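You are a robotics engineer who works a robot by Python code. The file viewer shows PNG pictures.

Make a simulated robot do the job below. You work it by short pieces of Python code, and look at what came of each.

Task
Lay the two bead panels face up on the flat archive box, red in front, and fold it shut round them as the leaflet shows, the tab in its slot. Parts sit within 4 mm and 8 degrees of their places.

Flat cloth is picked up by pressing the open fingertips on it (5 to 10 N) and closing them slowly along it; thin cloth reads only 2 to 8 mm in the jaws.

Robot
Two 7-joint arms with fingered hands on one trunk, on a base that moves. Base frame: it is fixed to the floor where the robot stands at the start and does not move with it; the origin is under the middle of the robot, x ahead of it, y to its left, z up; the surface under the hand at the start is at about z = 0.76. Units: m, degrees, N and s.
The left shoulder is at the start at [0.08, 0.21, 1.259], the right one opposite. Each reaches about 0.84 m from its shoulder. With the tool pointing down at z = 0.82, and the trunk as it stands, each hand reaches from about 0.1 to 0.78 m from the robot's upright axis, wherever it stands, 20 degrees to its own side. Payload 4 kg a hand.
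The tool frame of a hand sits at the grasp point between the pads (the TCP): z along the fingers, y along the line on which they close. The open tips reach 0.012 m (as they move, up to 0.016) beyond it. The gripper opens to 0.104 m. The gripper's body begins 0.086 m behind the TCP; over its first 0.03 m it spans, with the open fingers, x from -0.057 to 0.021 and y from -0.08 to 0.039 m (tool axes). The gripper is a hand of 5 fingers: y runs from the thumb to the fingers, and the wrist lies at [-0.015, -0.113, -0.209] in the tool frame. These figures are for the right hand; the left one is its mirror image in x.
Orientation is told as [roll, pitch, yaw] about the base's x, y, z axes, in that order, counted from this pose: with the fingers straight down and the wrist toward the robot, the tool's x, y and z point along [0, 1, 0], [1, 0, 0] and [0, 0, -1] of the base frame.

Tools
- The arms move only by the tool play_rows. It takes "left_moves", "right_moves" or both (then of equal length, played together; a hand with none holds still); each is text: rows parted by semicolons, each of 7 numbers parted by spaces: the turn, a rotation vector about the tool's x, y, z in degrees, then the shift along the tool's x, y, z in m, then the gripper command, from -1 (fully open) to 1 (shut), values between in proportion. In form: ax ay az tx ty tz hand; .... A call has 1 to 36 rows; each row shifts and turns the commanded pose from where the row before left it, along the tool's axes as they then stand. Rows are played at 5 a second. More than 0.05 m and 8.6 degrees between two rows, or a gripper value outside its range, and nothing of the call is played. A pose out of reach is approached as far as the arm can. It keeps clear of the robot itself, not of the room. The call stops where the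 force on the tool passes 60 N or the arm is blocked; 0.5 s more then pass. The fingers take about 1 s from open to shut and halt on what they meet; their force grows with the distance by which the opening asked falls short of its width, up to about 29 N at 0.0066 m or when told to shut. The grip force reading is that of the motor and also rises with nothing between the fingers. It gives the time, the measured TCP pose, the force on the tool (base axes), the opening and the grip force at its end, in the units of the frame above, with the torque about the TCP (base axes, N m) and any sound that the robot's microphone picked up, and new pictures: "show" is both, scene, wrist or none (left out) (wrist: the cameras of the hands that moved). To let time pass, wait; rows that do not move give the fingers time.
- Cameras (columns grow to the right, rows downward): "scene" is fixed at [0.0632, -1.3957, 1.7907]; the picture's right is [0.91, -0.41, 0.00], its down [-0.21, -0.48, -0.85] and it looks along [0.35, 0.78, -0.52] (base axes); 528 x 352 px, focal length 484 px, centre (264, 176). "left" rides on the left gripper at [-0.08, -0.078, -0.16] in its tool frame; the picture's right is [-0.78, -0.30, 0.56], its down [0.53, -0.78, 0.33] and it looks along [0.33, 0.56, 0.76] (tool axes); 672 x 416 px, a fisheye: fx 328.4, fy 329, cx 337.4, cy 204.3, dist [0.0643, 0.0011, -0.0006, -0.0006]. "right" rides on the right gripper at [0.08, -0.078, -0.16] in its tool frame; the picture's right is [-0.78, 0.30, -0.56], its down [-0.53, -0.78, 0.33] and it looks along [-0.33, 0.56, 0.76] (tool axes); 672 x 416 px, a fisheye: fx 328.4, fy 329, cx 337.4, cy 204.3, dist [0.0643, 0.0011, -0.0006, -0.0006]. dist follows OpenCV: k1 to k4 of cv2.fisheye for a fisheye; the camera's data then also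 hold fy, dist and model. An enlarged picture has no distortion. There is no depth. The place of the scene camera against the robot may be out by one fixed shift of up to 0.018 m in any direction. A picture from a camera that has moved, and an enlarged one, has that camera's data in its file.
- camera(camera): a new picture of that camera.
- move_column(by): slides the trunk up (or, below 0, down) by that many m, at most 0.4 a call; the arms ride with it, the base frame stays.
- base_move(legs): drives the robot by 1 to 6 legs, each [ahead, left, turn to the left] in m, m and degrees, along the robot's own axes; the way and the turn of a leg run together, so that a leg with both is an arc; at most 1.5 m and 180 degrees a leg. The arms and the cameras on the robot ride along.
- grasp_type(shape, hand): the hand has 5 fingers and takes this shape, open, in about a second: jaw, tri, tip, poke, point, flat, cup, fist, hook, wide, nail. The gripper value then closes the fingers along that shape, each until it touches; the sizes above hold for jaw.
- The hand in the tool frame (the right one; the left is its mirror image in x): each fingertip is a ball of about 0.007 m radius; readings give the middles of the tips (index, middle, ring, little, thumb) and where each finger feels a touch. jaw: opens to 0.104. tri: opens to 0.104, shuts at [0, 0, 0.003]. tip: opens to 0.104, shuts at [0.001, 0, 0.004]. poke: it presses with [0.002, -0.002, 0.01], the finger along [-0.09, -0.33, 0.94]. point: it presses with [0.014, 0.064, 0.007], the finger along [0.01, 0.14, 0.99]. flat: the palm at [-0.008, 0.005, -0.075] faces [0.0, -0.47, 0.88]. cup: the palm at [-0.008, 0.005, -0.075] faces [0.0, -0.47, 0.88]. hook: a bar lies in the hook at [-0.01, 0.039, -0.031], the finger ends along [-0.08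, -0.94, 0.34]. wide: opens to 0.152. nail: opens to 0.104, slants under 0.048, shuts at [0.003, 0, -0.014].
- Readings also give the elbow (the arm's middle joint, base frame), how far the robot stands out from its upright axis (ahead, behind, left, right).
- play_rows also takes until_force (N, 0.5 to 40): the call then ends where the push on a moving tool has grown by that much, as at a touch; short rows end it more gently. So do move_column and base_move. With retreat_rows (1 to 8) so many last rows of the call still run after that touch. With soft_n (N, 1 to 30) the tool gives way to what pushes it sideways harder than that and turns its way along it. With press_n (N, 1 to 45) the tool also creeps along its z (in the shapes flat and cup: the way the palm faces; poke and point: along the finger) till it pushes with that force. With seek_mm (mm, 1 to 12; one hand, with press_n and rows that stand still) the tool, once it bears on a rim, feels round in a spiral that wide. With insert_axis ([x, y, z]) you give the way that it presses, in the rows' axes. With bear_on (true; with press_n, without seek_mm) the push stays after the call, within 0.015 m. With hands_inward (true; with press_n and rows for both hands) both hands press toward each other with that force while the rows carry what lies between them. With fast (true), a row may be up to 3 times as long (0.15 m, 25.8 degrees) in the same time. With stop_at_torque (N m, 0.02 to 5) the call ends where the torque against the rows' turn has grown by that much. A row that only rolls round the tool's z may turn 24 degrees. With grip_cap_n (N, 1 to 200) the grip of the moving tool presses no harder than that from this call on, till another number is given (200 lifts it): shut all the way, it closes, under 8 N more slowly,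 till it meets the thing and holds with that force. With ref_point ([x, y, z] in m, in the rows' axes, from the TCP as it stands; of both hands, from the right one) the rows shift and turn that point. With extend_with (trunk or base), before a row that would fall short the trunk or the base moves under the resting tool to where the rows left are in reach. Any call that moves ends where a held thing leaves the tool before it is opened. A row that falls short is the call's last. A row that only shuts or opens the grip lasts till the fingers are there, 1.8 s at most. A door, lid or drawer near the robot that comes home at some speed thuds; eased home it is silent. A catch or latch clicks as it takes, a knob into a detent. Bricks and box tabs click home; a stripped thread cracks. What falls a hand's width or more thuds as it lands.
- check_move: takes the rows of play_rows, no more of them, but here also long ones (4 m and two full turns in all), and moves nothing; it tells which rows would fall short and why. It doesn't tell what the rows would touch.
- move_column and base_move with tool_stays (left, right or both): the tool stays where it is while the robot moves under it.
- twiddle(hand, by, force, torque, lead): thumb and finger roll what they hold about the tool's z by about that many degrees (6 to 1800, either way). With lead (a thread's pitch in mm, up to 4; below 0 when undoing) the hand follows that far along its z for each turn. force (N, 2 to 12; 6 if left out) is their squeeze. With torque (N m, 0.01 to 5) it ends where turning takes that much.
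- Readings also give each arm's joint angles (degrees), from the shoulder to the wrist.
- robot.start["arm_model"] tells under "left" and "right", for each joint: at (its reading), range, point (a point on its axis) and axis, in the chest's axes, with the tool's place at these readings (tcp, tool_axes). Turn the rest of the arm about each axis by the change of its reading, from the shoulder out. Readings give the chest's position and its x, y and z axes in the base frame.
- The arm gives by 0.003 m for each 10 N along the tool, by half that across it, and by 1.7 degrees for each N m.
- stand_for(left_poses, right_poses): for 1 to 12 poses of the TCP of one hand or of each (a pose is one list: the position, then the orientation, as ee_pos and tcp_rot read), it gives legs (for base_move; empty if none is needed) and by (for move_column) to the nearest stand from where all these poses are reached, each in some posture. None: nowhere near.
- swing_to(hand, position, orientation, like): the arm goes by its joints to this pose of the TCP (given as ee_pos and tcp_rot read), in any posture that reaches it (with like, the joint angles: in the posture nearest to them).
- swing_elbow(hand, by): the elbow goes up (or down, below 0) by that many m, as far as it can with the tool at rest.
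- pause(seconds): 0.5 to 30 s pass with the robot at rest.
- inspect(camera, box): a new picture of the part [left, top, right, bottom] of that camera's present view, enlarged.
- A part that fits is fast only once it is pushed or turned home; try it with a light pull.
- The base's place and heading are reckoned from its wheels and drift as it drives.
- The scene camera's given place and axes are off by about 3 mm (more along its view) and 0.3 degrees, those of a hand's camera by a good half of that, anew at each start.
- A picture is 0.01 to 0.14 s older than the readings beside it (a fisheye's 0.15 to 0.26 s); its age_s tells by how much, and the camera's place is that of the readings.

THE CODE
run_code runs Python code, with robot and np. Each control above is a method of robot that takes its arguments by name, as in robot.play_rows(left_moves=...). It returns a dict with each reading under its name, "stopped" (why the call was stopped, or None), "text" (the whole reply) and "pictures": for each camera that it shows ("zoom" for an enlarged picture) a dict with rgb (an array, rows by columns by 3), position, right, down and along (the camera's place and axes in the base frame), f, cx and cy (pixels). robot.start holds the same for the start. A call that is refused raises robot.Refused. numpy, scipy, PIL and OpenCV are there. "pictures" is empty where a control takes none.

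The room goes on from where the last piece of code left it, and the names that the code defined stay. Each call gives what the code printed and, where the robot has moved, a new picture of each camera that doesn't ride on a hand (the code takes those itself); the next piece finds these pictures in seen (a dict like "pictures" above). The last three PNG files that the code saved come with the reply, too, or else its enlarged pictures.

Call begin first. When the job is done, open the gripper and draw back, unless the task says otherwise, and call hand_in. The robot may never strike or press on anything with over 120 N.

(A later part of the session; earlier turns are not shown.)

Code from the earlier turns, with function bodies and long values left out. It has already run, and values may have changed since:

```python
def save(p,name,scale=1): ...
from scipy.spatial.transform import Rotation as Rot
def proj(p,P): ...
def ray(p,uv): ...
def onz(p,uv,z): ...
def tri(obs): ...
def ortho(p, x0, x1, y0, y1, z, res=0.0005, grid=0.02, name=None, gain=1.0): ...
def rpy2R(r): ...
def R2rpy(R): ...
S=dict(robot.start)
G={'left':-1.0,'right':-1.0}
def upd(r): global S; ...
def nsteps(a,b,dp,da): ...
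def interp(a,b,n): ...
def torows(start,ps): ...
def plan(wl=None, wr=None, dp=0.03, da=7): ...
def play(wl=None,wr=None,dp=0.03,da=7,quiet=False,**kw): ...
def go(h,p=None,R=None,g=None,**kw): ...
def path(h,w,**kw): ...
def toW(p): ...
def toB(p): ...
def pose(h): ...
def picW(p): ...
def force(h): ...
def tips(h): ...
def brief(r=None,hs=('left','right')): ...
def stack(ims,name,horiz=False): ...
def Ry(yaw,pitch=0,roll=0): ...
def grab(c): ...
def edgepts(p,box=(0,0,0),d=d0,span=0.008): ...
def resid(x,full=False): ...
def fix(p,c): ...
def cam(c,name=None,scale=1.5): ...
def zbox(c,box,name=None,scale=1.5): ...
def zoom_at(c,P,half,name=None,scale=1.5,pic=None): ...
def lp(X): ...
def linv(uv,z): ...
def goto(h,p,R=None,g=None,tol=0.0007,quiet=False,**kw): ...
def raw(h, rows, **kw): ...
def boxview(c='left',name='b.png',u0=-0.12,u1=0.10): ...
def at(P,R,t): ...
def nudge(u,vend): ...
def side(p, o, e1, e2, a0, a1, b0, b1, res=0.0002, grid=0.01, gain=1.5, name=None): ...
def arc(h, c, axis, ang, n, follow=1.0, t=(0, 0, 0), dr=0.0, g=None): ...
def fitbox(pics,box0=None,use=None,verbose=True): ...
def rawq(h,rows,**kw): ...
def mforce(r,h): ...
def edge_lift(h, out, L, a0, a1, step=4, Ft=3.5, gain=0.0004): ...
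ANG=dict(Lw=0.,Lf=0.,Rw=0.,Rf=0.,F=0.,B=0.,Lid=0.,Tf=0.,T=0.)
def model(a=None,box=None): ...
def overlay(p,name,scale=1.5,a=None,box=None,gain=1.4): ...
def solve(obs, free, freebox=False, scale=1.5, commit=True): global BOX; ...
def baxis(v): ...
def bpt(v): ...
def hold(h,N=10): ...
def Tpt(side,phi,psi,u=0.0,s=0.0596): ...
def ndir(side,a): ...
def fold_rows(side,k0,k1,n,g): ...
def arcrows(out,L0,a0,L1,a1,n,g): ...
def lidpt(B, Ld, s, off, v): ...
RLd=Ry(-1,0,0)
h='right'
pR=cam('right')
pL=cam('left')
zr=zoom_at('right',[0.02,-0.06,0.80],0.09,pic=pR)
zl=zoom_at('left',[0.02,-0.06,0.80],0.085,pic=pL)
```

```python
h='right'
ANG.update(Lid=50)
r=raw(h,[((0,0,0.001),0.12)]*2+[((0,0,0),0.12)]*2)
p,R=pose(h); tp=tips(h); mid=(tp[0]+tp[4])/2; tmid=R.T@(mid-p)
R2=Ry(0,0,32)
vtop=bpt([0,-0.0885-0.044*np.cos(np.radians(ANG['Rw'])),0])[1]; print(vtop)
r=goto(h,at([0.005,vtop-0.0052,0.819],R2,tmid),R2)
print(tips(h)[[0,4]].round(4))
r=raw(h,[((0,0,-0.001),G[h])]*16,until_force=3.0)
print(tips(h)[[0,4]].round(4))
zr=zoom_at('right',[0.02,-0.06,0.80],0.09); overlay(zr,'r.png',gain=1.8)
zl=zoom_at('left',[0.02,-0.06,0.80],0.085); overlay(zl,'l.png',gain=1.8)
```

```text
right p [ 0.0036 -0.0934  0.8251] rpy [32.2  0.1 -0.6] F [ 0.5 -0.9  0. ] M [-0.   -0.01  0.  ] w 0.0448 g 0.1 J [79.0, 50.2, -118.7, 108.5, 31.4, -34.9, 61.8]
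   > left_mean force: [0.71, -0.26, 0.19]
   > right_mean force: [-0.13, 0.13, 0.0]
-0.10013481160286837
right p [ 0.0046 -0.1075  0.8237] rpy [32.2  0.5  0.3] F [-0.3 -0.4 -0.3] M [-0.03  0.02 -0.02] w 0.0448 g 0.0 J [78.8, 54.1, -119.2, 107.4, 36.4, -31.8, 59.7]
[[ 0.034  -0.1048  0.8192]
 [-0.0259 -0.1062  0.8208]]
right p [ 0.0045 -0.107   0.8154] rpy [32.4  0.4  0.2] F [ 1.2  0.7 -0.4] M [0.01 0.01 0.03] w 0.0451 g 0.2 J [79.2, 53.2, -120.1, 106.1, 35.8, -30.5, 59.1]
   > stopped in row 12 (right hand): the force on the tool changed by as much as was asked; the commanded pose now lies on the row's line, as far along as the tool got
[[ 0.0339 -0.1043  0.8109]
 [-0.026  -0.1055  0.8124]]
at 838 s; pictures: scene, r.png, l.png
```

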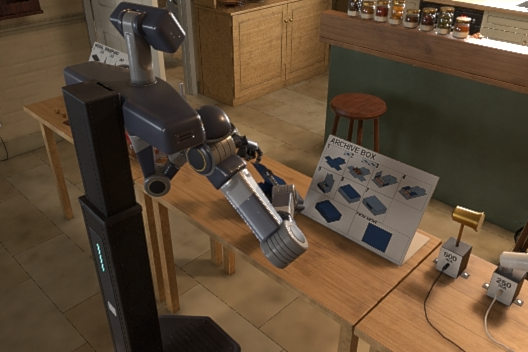

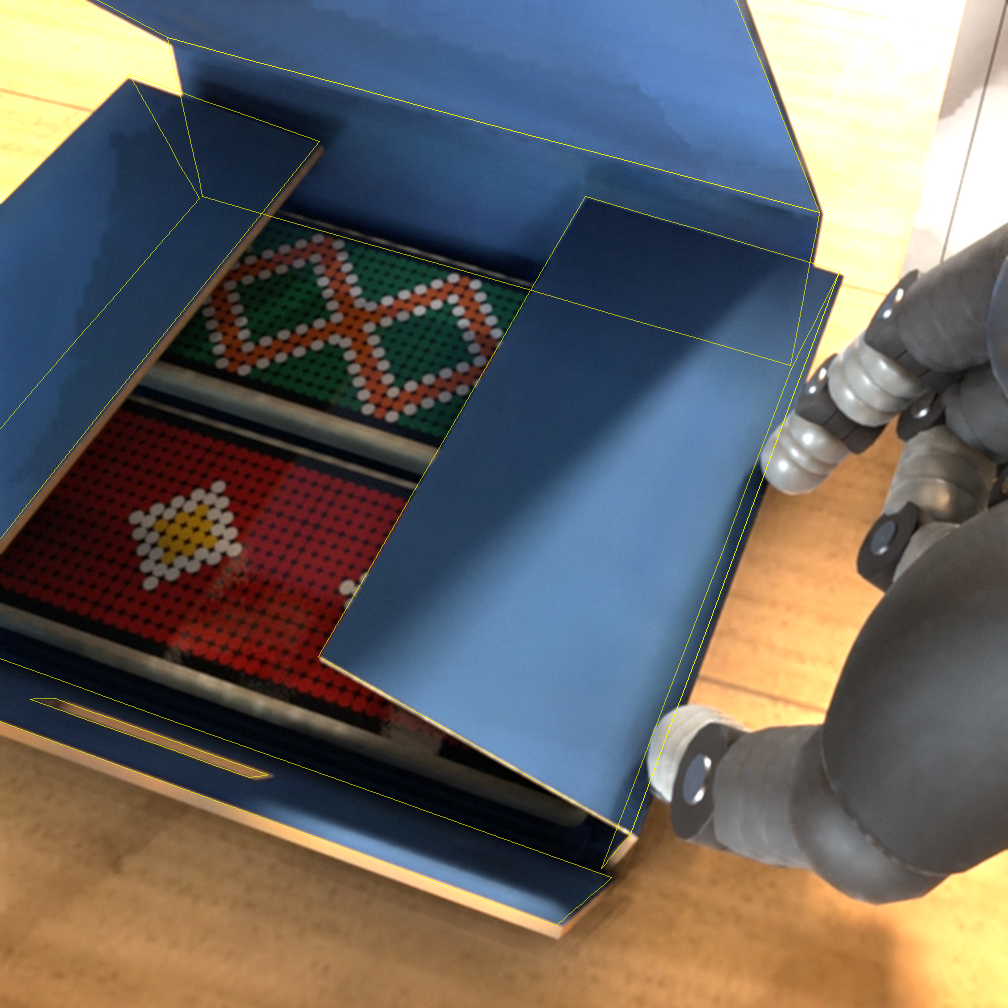

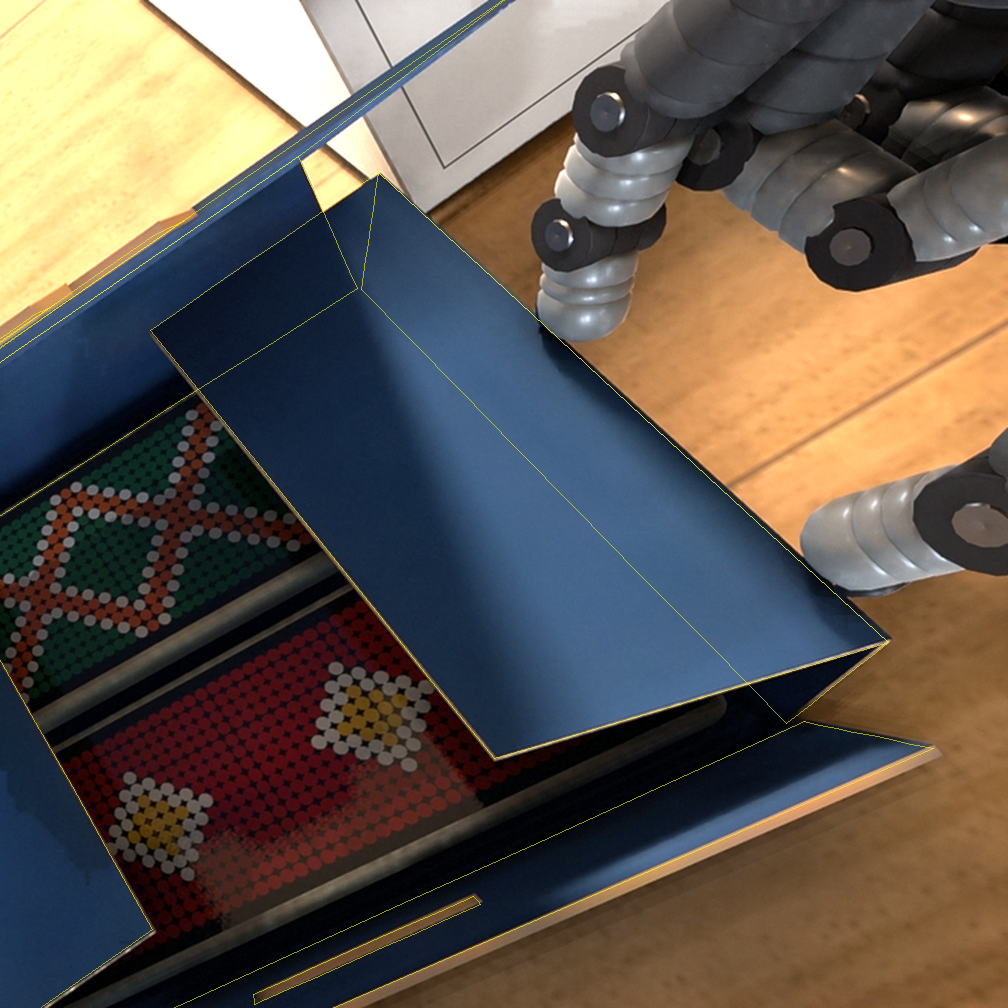

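```python
h='right'
r=rawq(h,[((0,0.0003,-0.001),G[h])]*2+[((0,0,0),G[h])]*3); print(mforce(r,h),tips(h)[[0,4]].round(4),r.get('right_touch'))
def wallrows(a0,a1,n,L=0.045,sgn=1):
    A=np.radians(np.linspace(a0,a1,n+1)); P=np.c_[0*A,-sgn*L*np.cos(A),L*np.sin(A)]
    return [(baxis(d),G[h]) for d in np.diff(P,axis=0)]
for a0,a1 in ((79,88),(88,97)):
    r=rawq(h,wallrows(a0,a1,5)+[((0,0,0),G[h])]*3); print(a1,mforce(r,h),tips(h)[[0,4]].round(4),r.get('right_touch'))
zr=zoom_at('right',[0.02,-0.06,0.80],0.09); overlay(zr,'r.png',gain=1.8,a=dict(Rw=97))
zl=zoom_at('left',[0.02,-0.06,0.80],0.085); overlay(zl,'l.png',gain=1.8,a=dict(Rw=97))
```

```text
[-0.0005 -0.4111  3.05  ] [[ 0.0363 -0.1059  0.8094]
 [-0.0236 -0.1072  0.8106]] [[0.0016, 0.0318, 0.0126], None, None, None, None]
88 [-0.1016 -0.3351  4.17  ] [[ 0.0338 -0.0988  0.8111]
 [-0.0261 -0.1     0.8123]] [[0.0021, 0.0317, 0.0121], None, None, None, None]
97 [-0.2779  0.3671  3.83  ] [[ 0.0327 -0.0906  0.8086]
 [-0.0272 -0.0918  0.8099]] [[0.0018, 0.0329, 0.0117], None, None, None, None]
at 843 s; pictures: scene, r.png, l.png
```

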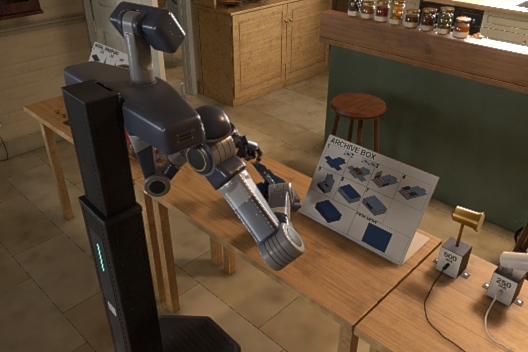

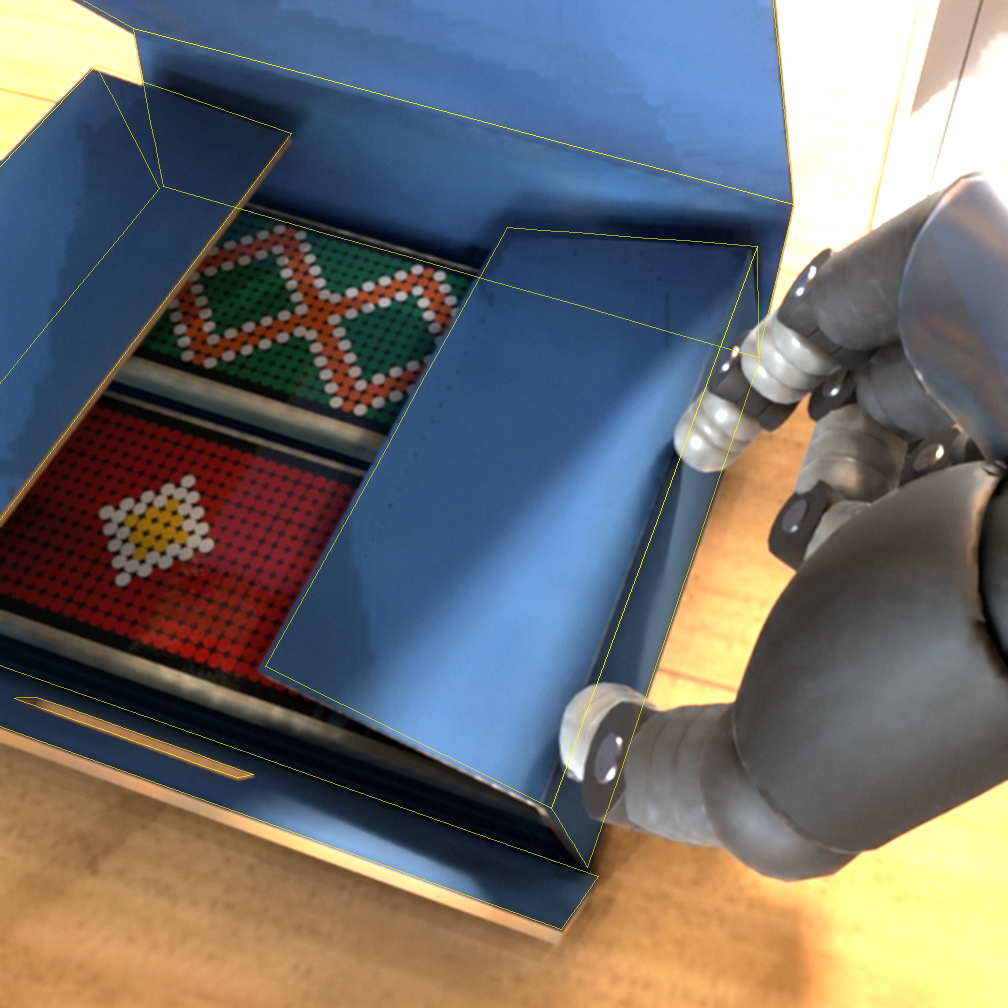

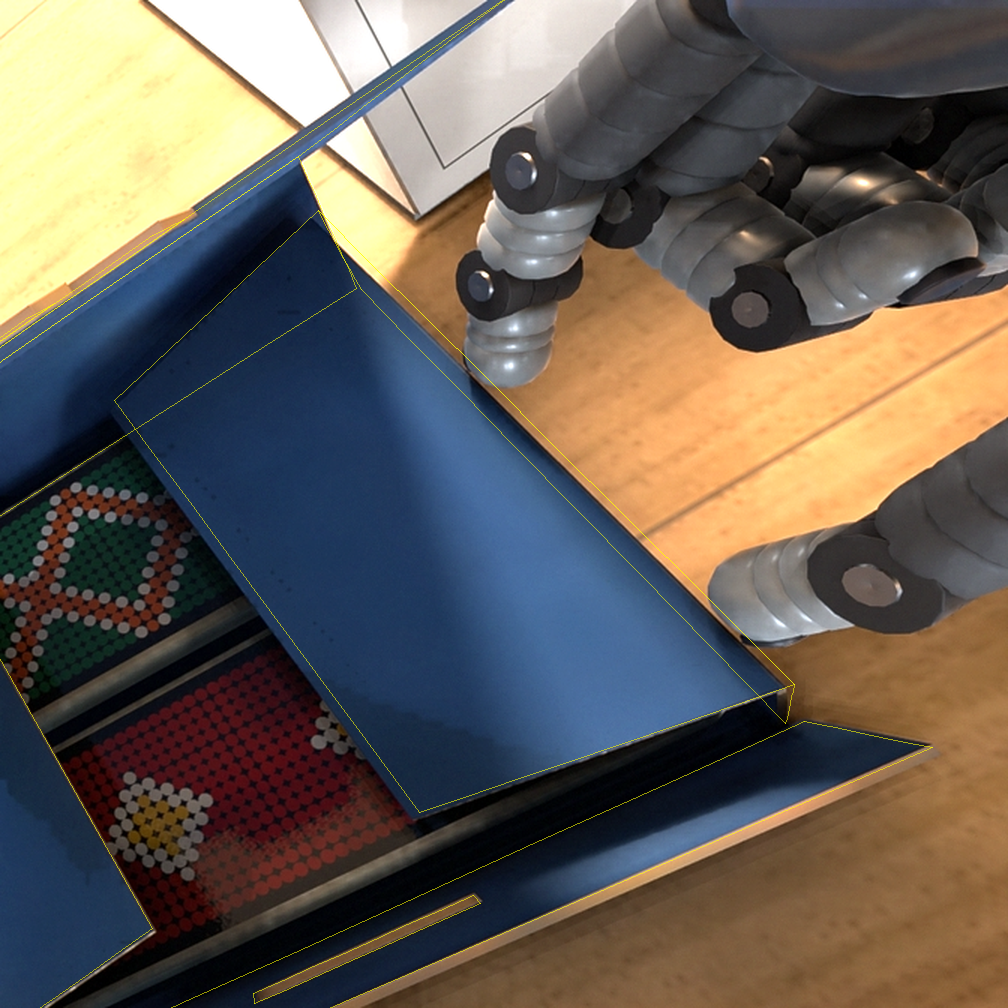

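```python
h='right'
r=rawq(h,wallrows(97,106,5)+[((0,0,0),G[h])]*3); print(mforce(r,h),tips(h)[[0,4]].round(4),r.get('right_touch'))
zr=zoom_at('right',[0.02,-0.06,0.80],0.09); overlay(zr,'r0.png',gain=1.8,a=dict(Rw=107))
r=upd(robot.pause(seconds=7)); print(mforce(r,h))
r=rawq(h,wallrows(106,95,5)+[((0,-0.002,0.001),G[h])]*8+[((0,0,0),G[h])]*3); print(mforce(r,h),tips(h)[[0,4]].round(4),r.get('right_touch'))
r=upd(robot.pause(seconds=3))
zr=zoom_at('right',[0.02,-0.06,0.80],0.09); overlay(zr,'r.png',gain=1.8,a=dict(Rw=88))
zl=zoom_at('left',[0.02,-0.06,0.80],0.085); overlay(zl,'l.png',gain=1.8,a=dict(Rw=88))
```

```text
[ 0.0439 -0.3416  1.24  ] [[ 0.0344 -0.0845  0.8083]
 [-0.0254 -0.0858  0.8098]] [[0.003, 0.0318, 0.0119], None, None, None, None]
[-0.2187 -0.4014  1.15  ]
[0.2974 0.1641 0.25  ] [[ 0.0335 -0.1083  0.8158]
 [-0.0264 -0.1095  0.8174]] None
at 858 s; pictures: scene, r0.png, r.png, l.png
```

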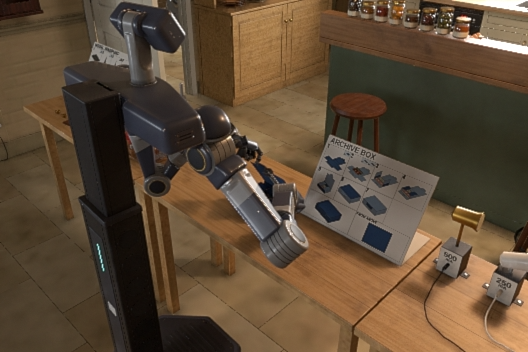

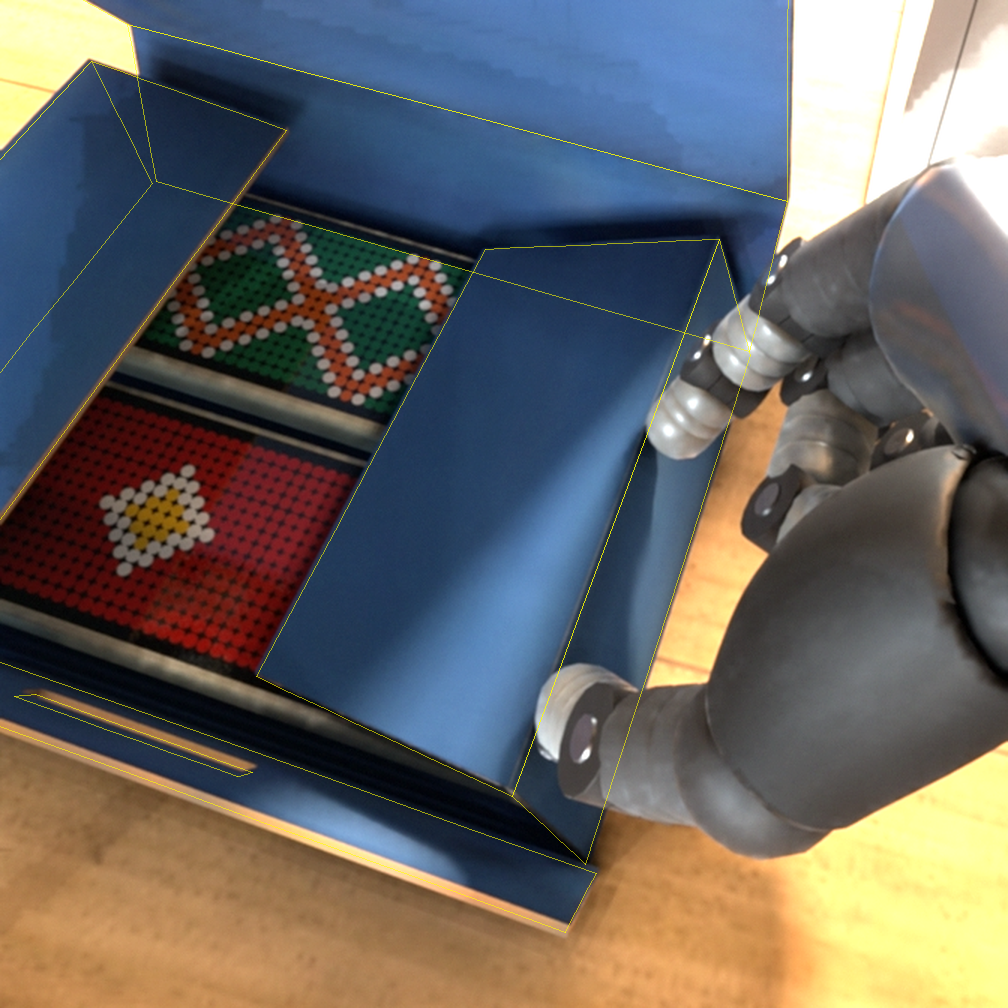

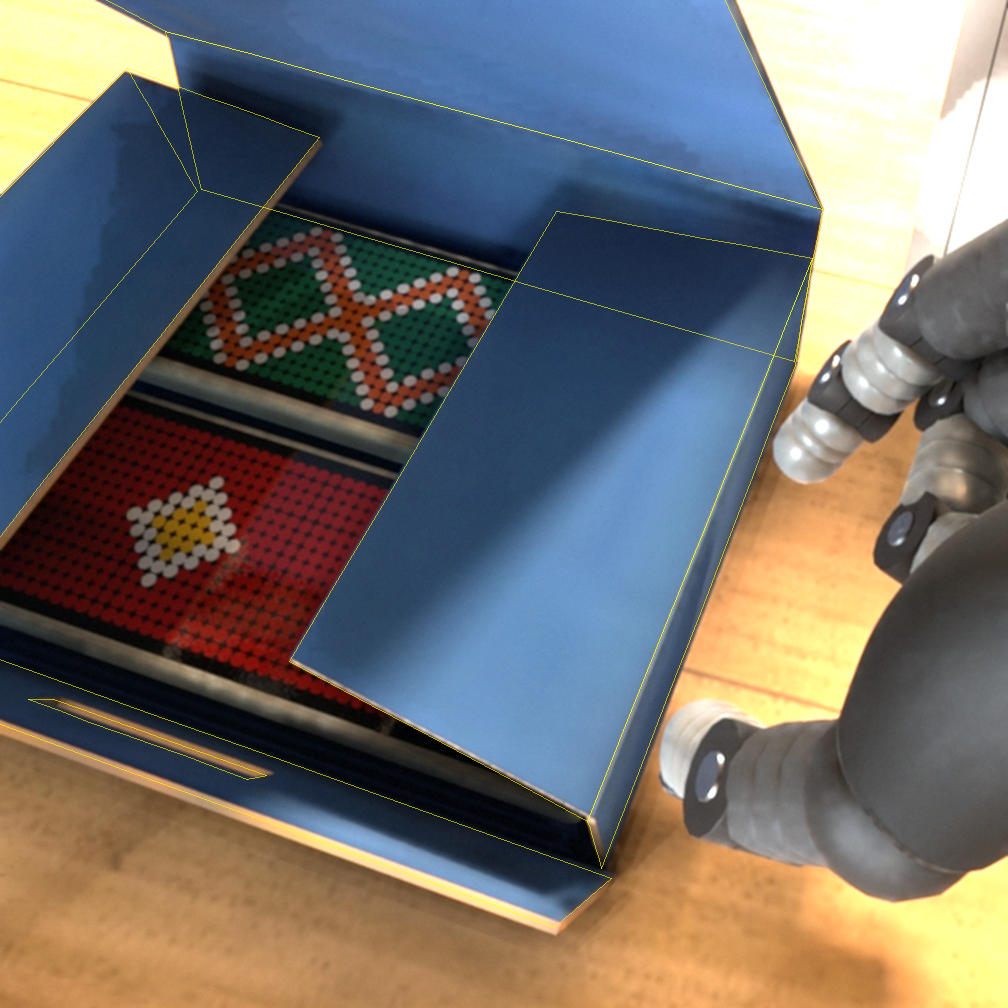

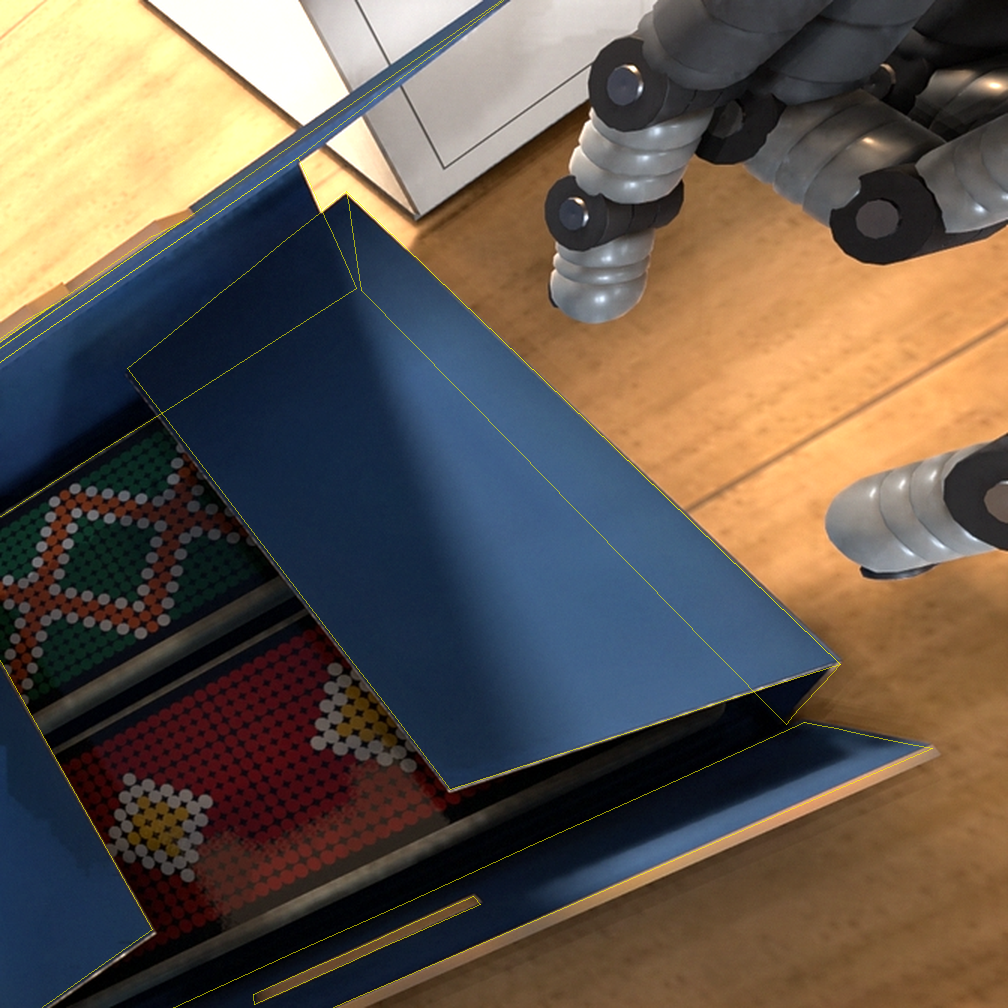

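```python
ANG.update(Rw=88,Rf=90)
h='right'
p,R=pose(h); tp=tips(h); mid=(tp[0]+tp[4])/2; tmid=R.T@(mid-p)
R2=Ry(0.8,0.8,32)
vtop=bpt([0,-0.0885-0.044*np.cos(np.radians(ANG['Rw'])),0])[1]; print(vtop)
r=goto(h,at([0.006,vtop-0.0055,0.817],R2,tmid),R2)
print(tips(h)[[0,4]].round(4))
for i in range(8):
    r=rawq(h,[((0,0,-0.0012),G[h])]+[((0,0,0),G[h])]*2); f=mforce(r,h); print(f,tips(h)[[0,4]].round(4).tolist(),r.get('right_touch'))
    if f[2]>4: break
h='left'
p,R=pose(h); ti=R.T@(tips(h)[0]-p)
w=[(at(lidpt(B_,L_,s_,0.008,0.067),RLd,ti),RLd,None) for B_,L_,s_ in zip(np.linspace(73,73,6),np.linspace(50,49,6),np.linspace(0.122,0.108,6))]
w+=[(at(lidpt(B_,L_,s_,0.008,0.067),RLd,ti),RLd,None) for B_,L_,s_ in zip(np.linspace(74,89,12),np.linspace(49,54,12),np.linspace(0.108,0.110,12))]
r=path(h,w,dp=0.004)
print(tips(h).round(4))
pL=cam('left'); overlay(pL,'l.png',a=dict(B=86,Lid=57)); pR=cam('right'); overlay(pR,'r.png',a=dict(B=86,Lid=57))
```

```text
-0.0929512103798255
right p [ 0.0058 -0.1008  0.8225] rpy [32.4  0.8  1.2] F [ 0.2  0.2 -0.7] M [ 0.01 -0.01  0.01] w 0.0456 g 0.0 J [77.4, 53.3, -118.3, 106.6, 37.3, -32.3, 58.6]
[[ 0.0351 -0.0975  0.8178]
 [-0.0247 -0.0999  0.8198]]
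[-0.0478 -0.3004  0.29  ] [[0.0379, -0.0987, 0.8162], [-0.0219, -0.1008, 0.8182]] None
[-0.2745  0.5347 -0.23  ] [[0.0353, -0.0964, 0.8143], [-0.0245, -0.0985, 0.8163]] None
[-0.4809 -0.2398 -0.7   ] [[0.0352, -0.0968, 0.8133], [-0.0247, -0.0989, 0.8153]] None
[ 0.0036  0.3573 -0.36  ] [[0.0356, -0.097, 0.8133], [-0.0243, -0.0991, 0.8153]] None
[-0.6581 -0.2965  0.07  ] [[0.0351, -0.0978, 0.8129], [-0.0248, -0.0999, 0.8149]] None
[ 0.2496 -0.1995  0.38  ] [[0.0374, -0.0985, 0.8115], [-0.0229, -0.0997, 0.8118]] None
[ 0.5343 -0.105   1.58  ] [[0.0366, -0.0984, 0.8119], [-0.0237, -0.0993, 0.8123]] [[0.0033, 0.0325, 0.0119], None, None, None, None]
[-0.1141 -0.1833  2.95  ] [[0.0375, -0.0988, 0.8129], [-0.0233, -0.1001, 0.8134]] [[0.0016, 0.0321, 0.0119], None, None, None, None]
left p [-0.0288  0.0639  0.8766] rpy [-0.1  0.2 -1.1] F [0.6 0.1 0. ] M [-0.01 -0.01 -0.01] w 0.0599 g 0.0 J [-20.5, 4.9, -15.0, 117.5, -18.8, -90.6, 29.5]
   > left_touch: [[-0.0029, 0.036, 0.0029], -, -, -, -]
   > right_touch: [[0.002, 0.0325, 0.0117], -, -, -, -]
[[ 0.0085  0.0631  0.8815]
 [-0.0324  0.0729  0.9231]
 [-0.0355  0.0896  0.932 ]
 [-0.036   0.1006  0.9374]
 [-0.0664  0.065   0.8832]]
at 872 s; pictures: scene, l.png, r.png
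```

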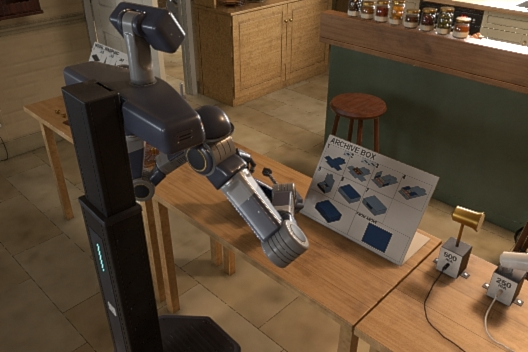

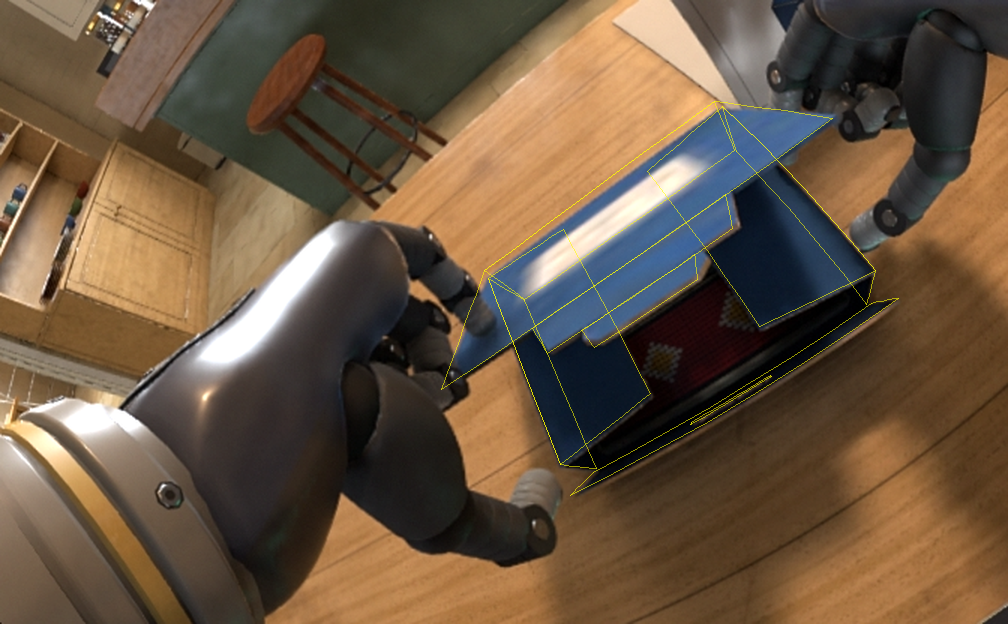

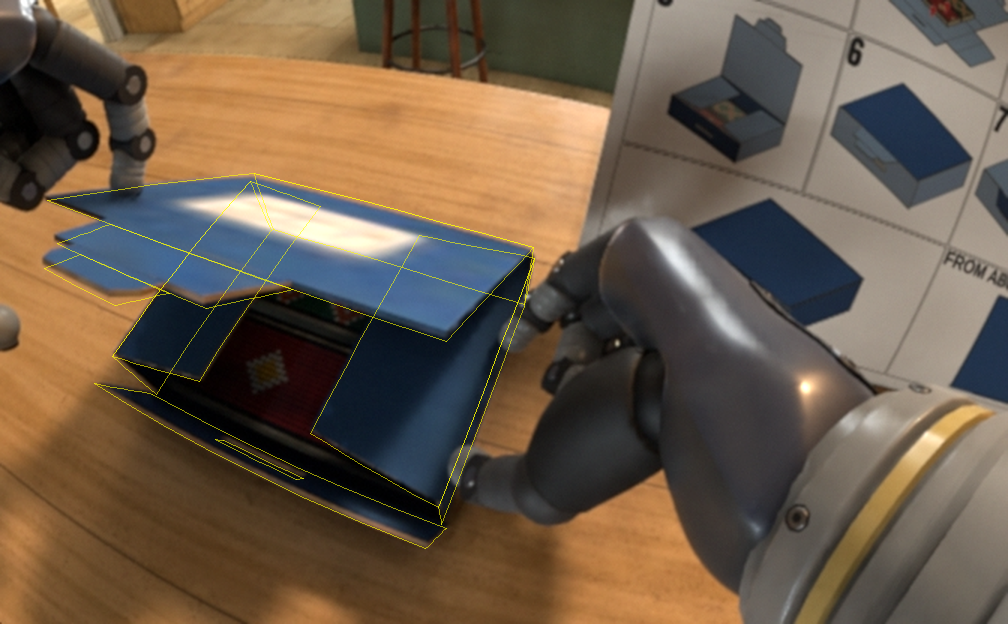

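```python
h='left'
w=[(at(lidpt(B_,L_,s_,0.008,0.067),RLd,ti),RLd,None) for B_,L_,s_ in zip(np.linspace(90,90,6),np.linspace(55,65,6),np.linspace(0.111,0.113,6))]
r=path(h,w,dp=0.004)
r=upd(robot.pause(seconds=5)); print(mforce(r,'left'),mforce(r,'right'))
r=raw('right',[((0,-0.002,0.002),G['right'])]*3+[((-0.004,-0.008,0.003),G['right'])]*5)
ANG.update(B=90,Lid=65)
pL=cam('left'); overlay(pL,'l.png'); pR=cam('right'); overlay(pR,'r.png')
```

```text
left p [-0.0464  0.062   0.8572] rpy [-0.  -0.5 -1. ] F [ 0.3 -0.2  0.6] M [-0.01  0.01  0.03] w 0.0602 g 0.0 J [-21.6, -1.0, -16.2, 118.5, -21.8, -86.2, 32.2]
   > left_touch: [[-0.0035, 0.037, 0.0045], -, -, -, -]
   > right_touch: [[0.0034, 0.0316, 0.013], -, -, -, -]
[0.1645 0.0504 0.4   ] [ 0.025  -0.3036  1.95  ]
right p [-0.0131 -0.1465  0.8347] rpy [32.4  0.9  1. ] F [ 0.6 -0.5  0. ] M [-0.03 -0.02  0.01] w 0.0469 g 0.1 J [83.6, 63.9, -123.2, 109.9, 45.9, -25.1, 55.2]
   > left_touch: [[-0.0025, 0.0369, 0.0037], -, -, -, -]
at 881 s; pictures: scene, l.png, r.png
```

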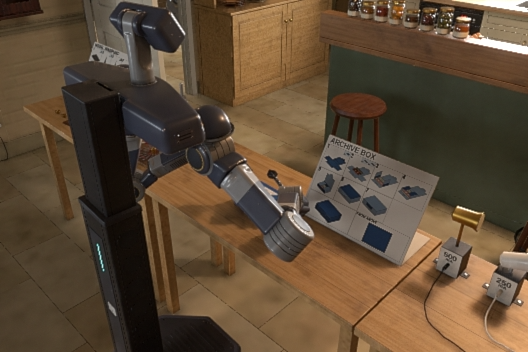

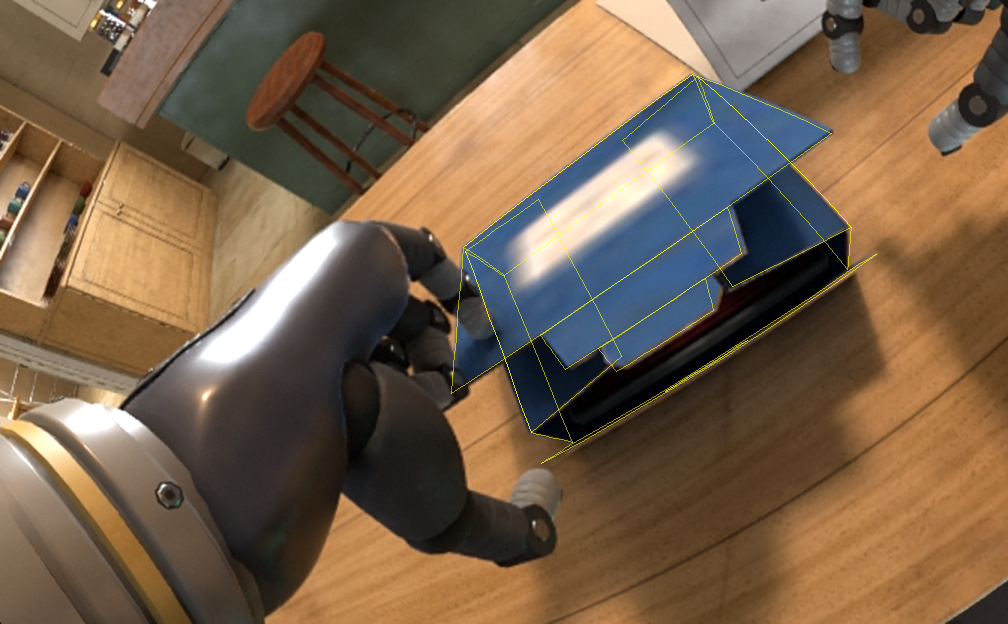

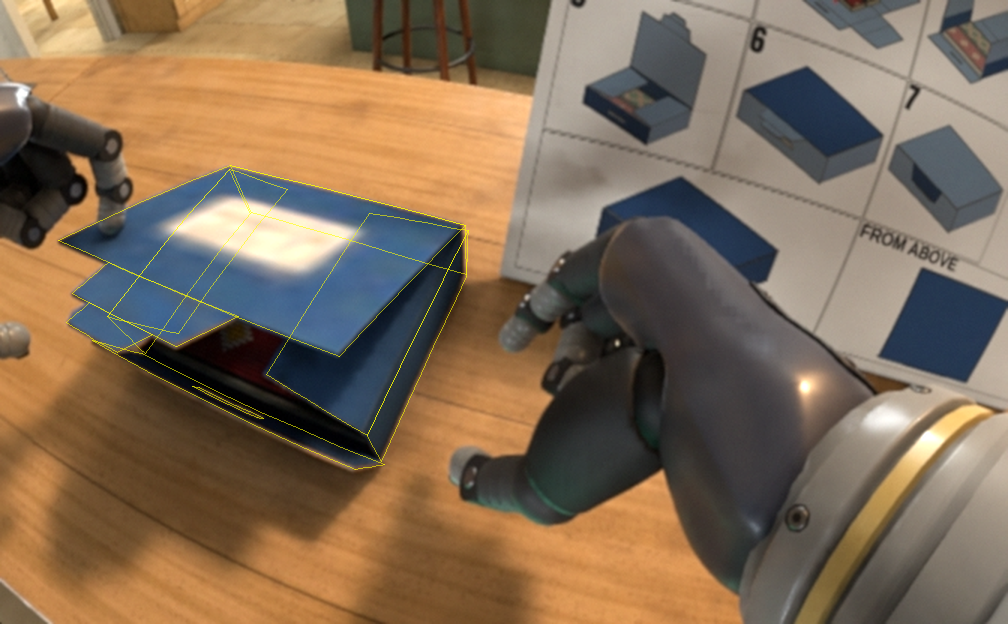

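```python
h='left'
w=[(at(lidpt(90,L_,s_,0.008,0.067),RLd,ti),RLd,None) for L_,s_ in zip(np.linspace(67,88,10),np.linspace(0.112,0.108,10))]
r=path(h,w,dp=0.004,until_force=5)
for i in range(8):
    r=rawq(h,[((0,0,-0.001),G[h])]+[((0,0,0),G[h])]*2); f=mforce(r,h); print(f,tips(h)[[0,4]].round(4).tolist(),r.get('left_touch'))
    if f[2]>3: break
ANG.update(B=90,Lid=90)
pL=cam('left'); overlay(pL,'l.png'); pR=cam('right'); overlay(pR,'r.png')
```

```text
left p [-0.0526  0.0686  0.8164] rpy [ 0.1  0.2 -1.1] F [-1.  -0.5  0.4] M [ 0.02 -0.01  0.02] w 0.0599 g 0.0 J [-20.8, -6.7, -15.3, 114.5, -22.3, -77.2, 33.6]
   > left_touch: [[-0.0031, 0.0375, 0.0033], -, -, -, -]
[0.2277 0.0503 0.53  ] [[-0.016, 0.0692, 0.8199], [-0.0906, 0.0704, 0.8215]] [[-0.0037, 0.0366, 0.0036], None, None, None, None]
[ 0.2781 -0.1458  0.53  ] [[-0.0164, 0.0685, 0.8201], [-0.0915, 0.0701, 0.8206]] [[-0.0023, 0.0361, 0.0028], None, None, None, None]
[-0.0128 -0.1012  0.29  ] [[-0.0164, 0.0684, 0.8203], [-0.0914, 0.0701, 0.8208]] None
[-0.1045 -0.1232  0.39  ] [[-0.0165, 0.0681, 0.8161], [-0.0906, 0.0701, 0.8183]] [[-0.0042, 0.0372, 0.004], None, None, None, None]
[-0.2693 -0.4582  1.35  ] [[-0.0176, 0.0677, 0.8144], [-0.0917, 0.0697, 0.8166]] [[-0.003, 0.0371, 0.003], None, None, None, None]
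[ 0.0344 -0.3384  2.5   ] [[-0.0181, 0.0678, 0.814], [-0.0922, 0.0698, 0.816]] [[-0.0024, 0.0371, 0.0032], None, None, None, None]
[-0.3948  0.459   6.25  ] [[-0.0164, 0.0689, 0.8168], [-0.0907, 0.0702, 0.8175]] [[-0.0026, 0.0364, 0.0028], None, None, None, None]
at 891 s; pictures: scene, l.png, r.png
```

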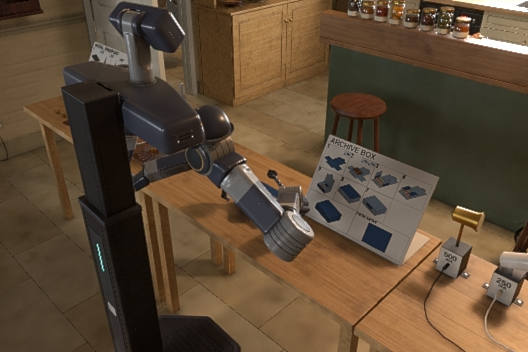

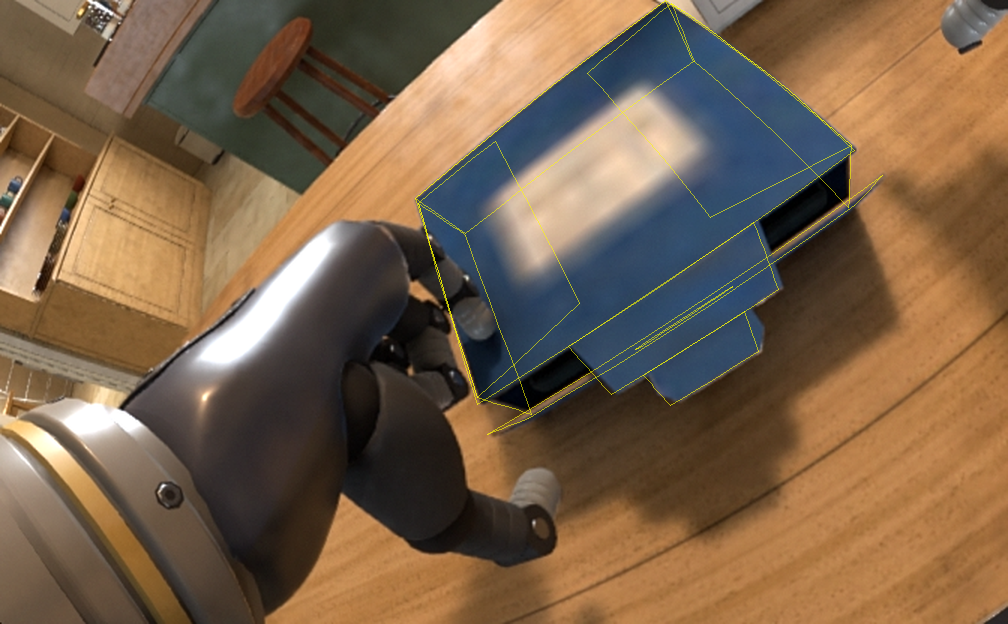

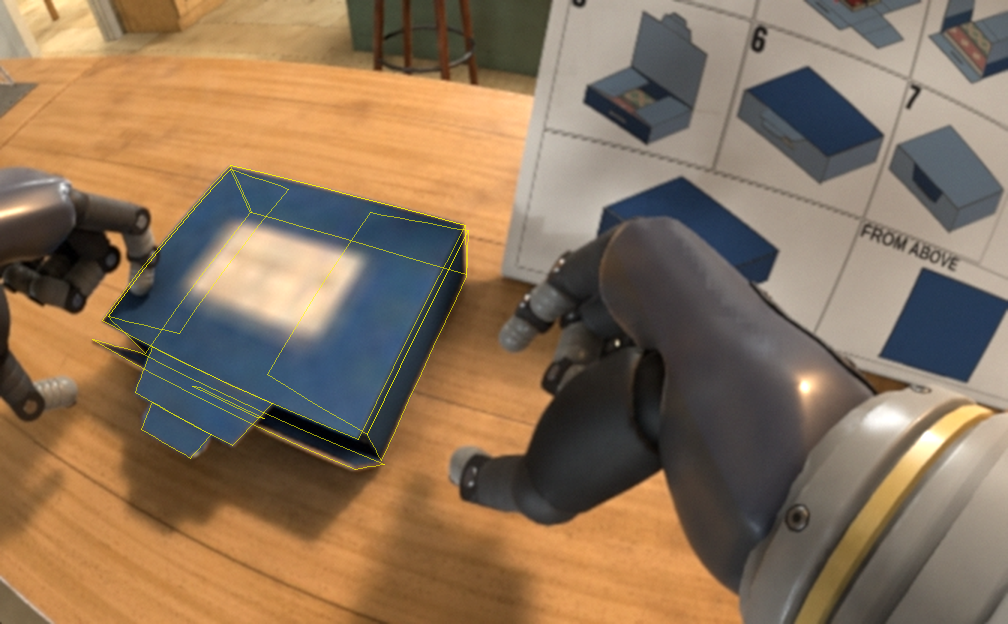

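```python
r=upd(robot.pause(seconds=30)); print(mforce(r,'left'))
r=upd(robot.pause(seconds=30)); print(mforce(r,'left'))
h='left'
tpl0=tips(h)[0]; print(tpl0)
w=[(at(lidpt(B_,L_,0.107,0.008,0.070),RLd,ti),RLd,None) for B_,L_ in zip(np.linspace(90,80,10),np.linspace(88,68,10))]
r=path(h,w,dp=0.005)
r=upd(robot.pause(seconds=2)); print(mforce(r,'left'),r.get('left_touch'))
pL=cam('left'); overlay(pL,'l.png',a=dict(B=80,Lid=75)); pR=cam('right'); overlay(pR,'r.png',a=dict(B=80,Lid=75))
```

```text
[-0.4835  0.2883  6.44  ]
[0.   0.   6.19]
[-0.0149  0.0673  0.8165]
left p [-0.0246  0.0686  0.8629] rpy [ 0.3  0.6 -0.7] F [ 0.3 -0.4  0.4] M [ 0.   -0.02  0.01] w 0.0599 g 0.1 J [-19.7, 3.7, -14.5, 115.8, -18.7, -88.1, 29.2]
[-0.1138  0.0381 -0.13  ] None
at 957 s; pictures: scene, l.png, r.png
```

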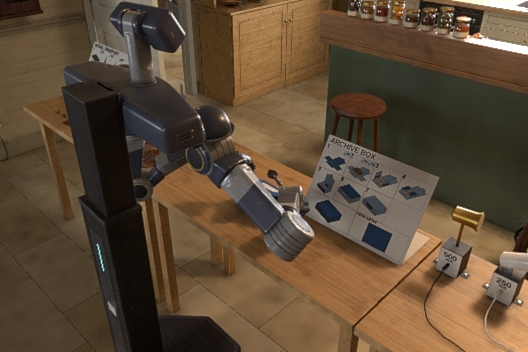

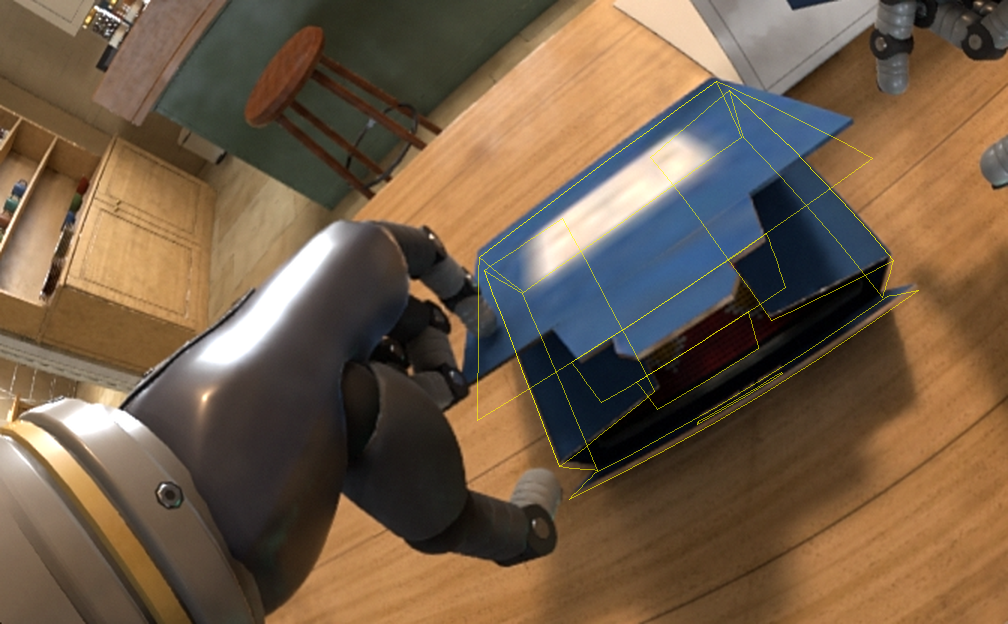

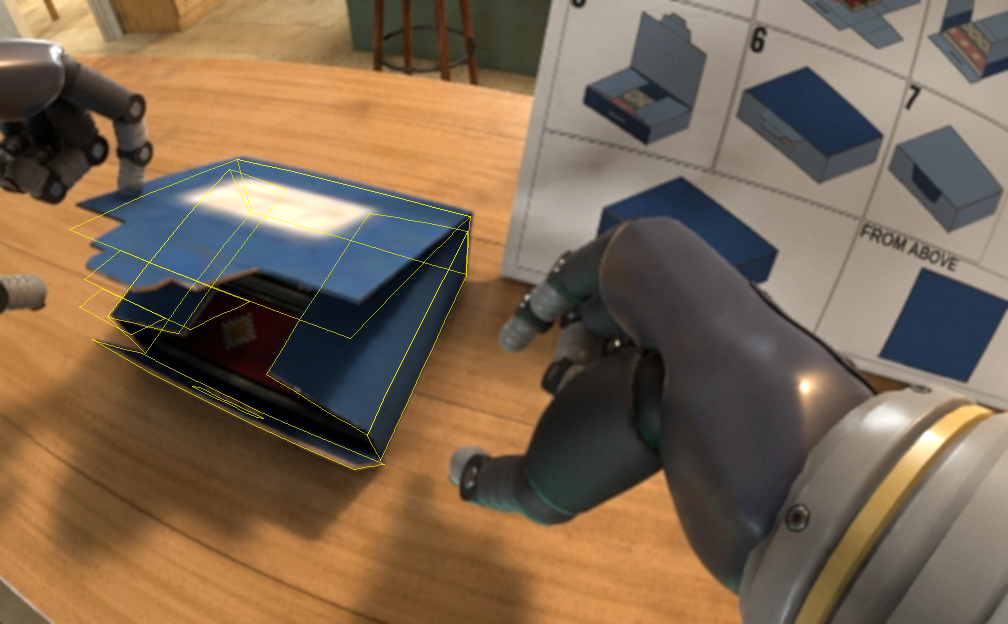

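```python
h='left'
RLF=Ry(-20,-19,-40)
def Rlid(absang): return Rot.from_rotvec(baxis([0,1,0])*np.radians(180-absang)).as_matrix()@RLF
r=raw(h,[((0.002,0,0.004),-0.22)]*3+[((0,0,0),-0.22)]*2)
p,R=pose(h); ti=R.T@(tips(h)[0]-p); tt=R.T@(tips(h)[4]-p); print(ti,tt)
Rg=Rlid(146)
w=[(at(lidpt(76,70,0.095,0.016,0.062),Rg,ti),Rg,None),(at(lidpt(76,70,0.082,0.016,0.055),Rg,ti),Rg,None)]
r=path(h,w,dp=0.01,da=4,until_force=4)
print(tips(h).round(4))
pL=cam('left'); overlay(pL,'l.png',a=dict(B=76,Lid=70)); pR=cam('right'); overlay(pR,'r.png',a=dict(B=76,Lid=70))
```

```text
left p [-0.0196  0.068   0.8764] rpy [ 0.3  0.5 -0.7] F [ 0.6 -0.4 -0.5] M [-0.   -0.01  0.03] w 0.0632 g 0.0 J [-19.6, 6.1, -14.3, 116.3, -18.0, -90.8, 28.3]
   > left_mean force: [-0.18, 0.02, 0.22]
   > right_mean force: [0.09, -0.35, -0.22]
[-0.0008  0.0384 -0.0022] [-0.     -0.0396 -0.0036]
left p [0.0058 0.0637 0.8703] rpy [-51.3  13.2 -19.6] F [ 0.4 -0.1 -0.6] M [-0.   -0.01 -0.01] w 0.0632 g 0.2 J [0.0, 12.8, 6.5, 92.9, 48.8, -91.3, 5.3]
[[ 0.0419  0.0522  0.8635]
 [ 0.021   0.1027  0.8928]
 [ 0.0221  0.1207  0.8864]
 [ 0.024   0.1318  0.8815]
 [-0.0291  0.0792  0.8815]]
at 962 s; pictures: scene, l.png, r.png
```

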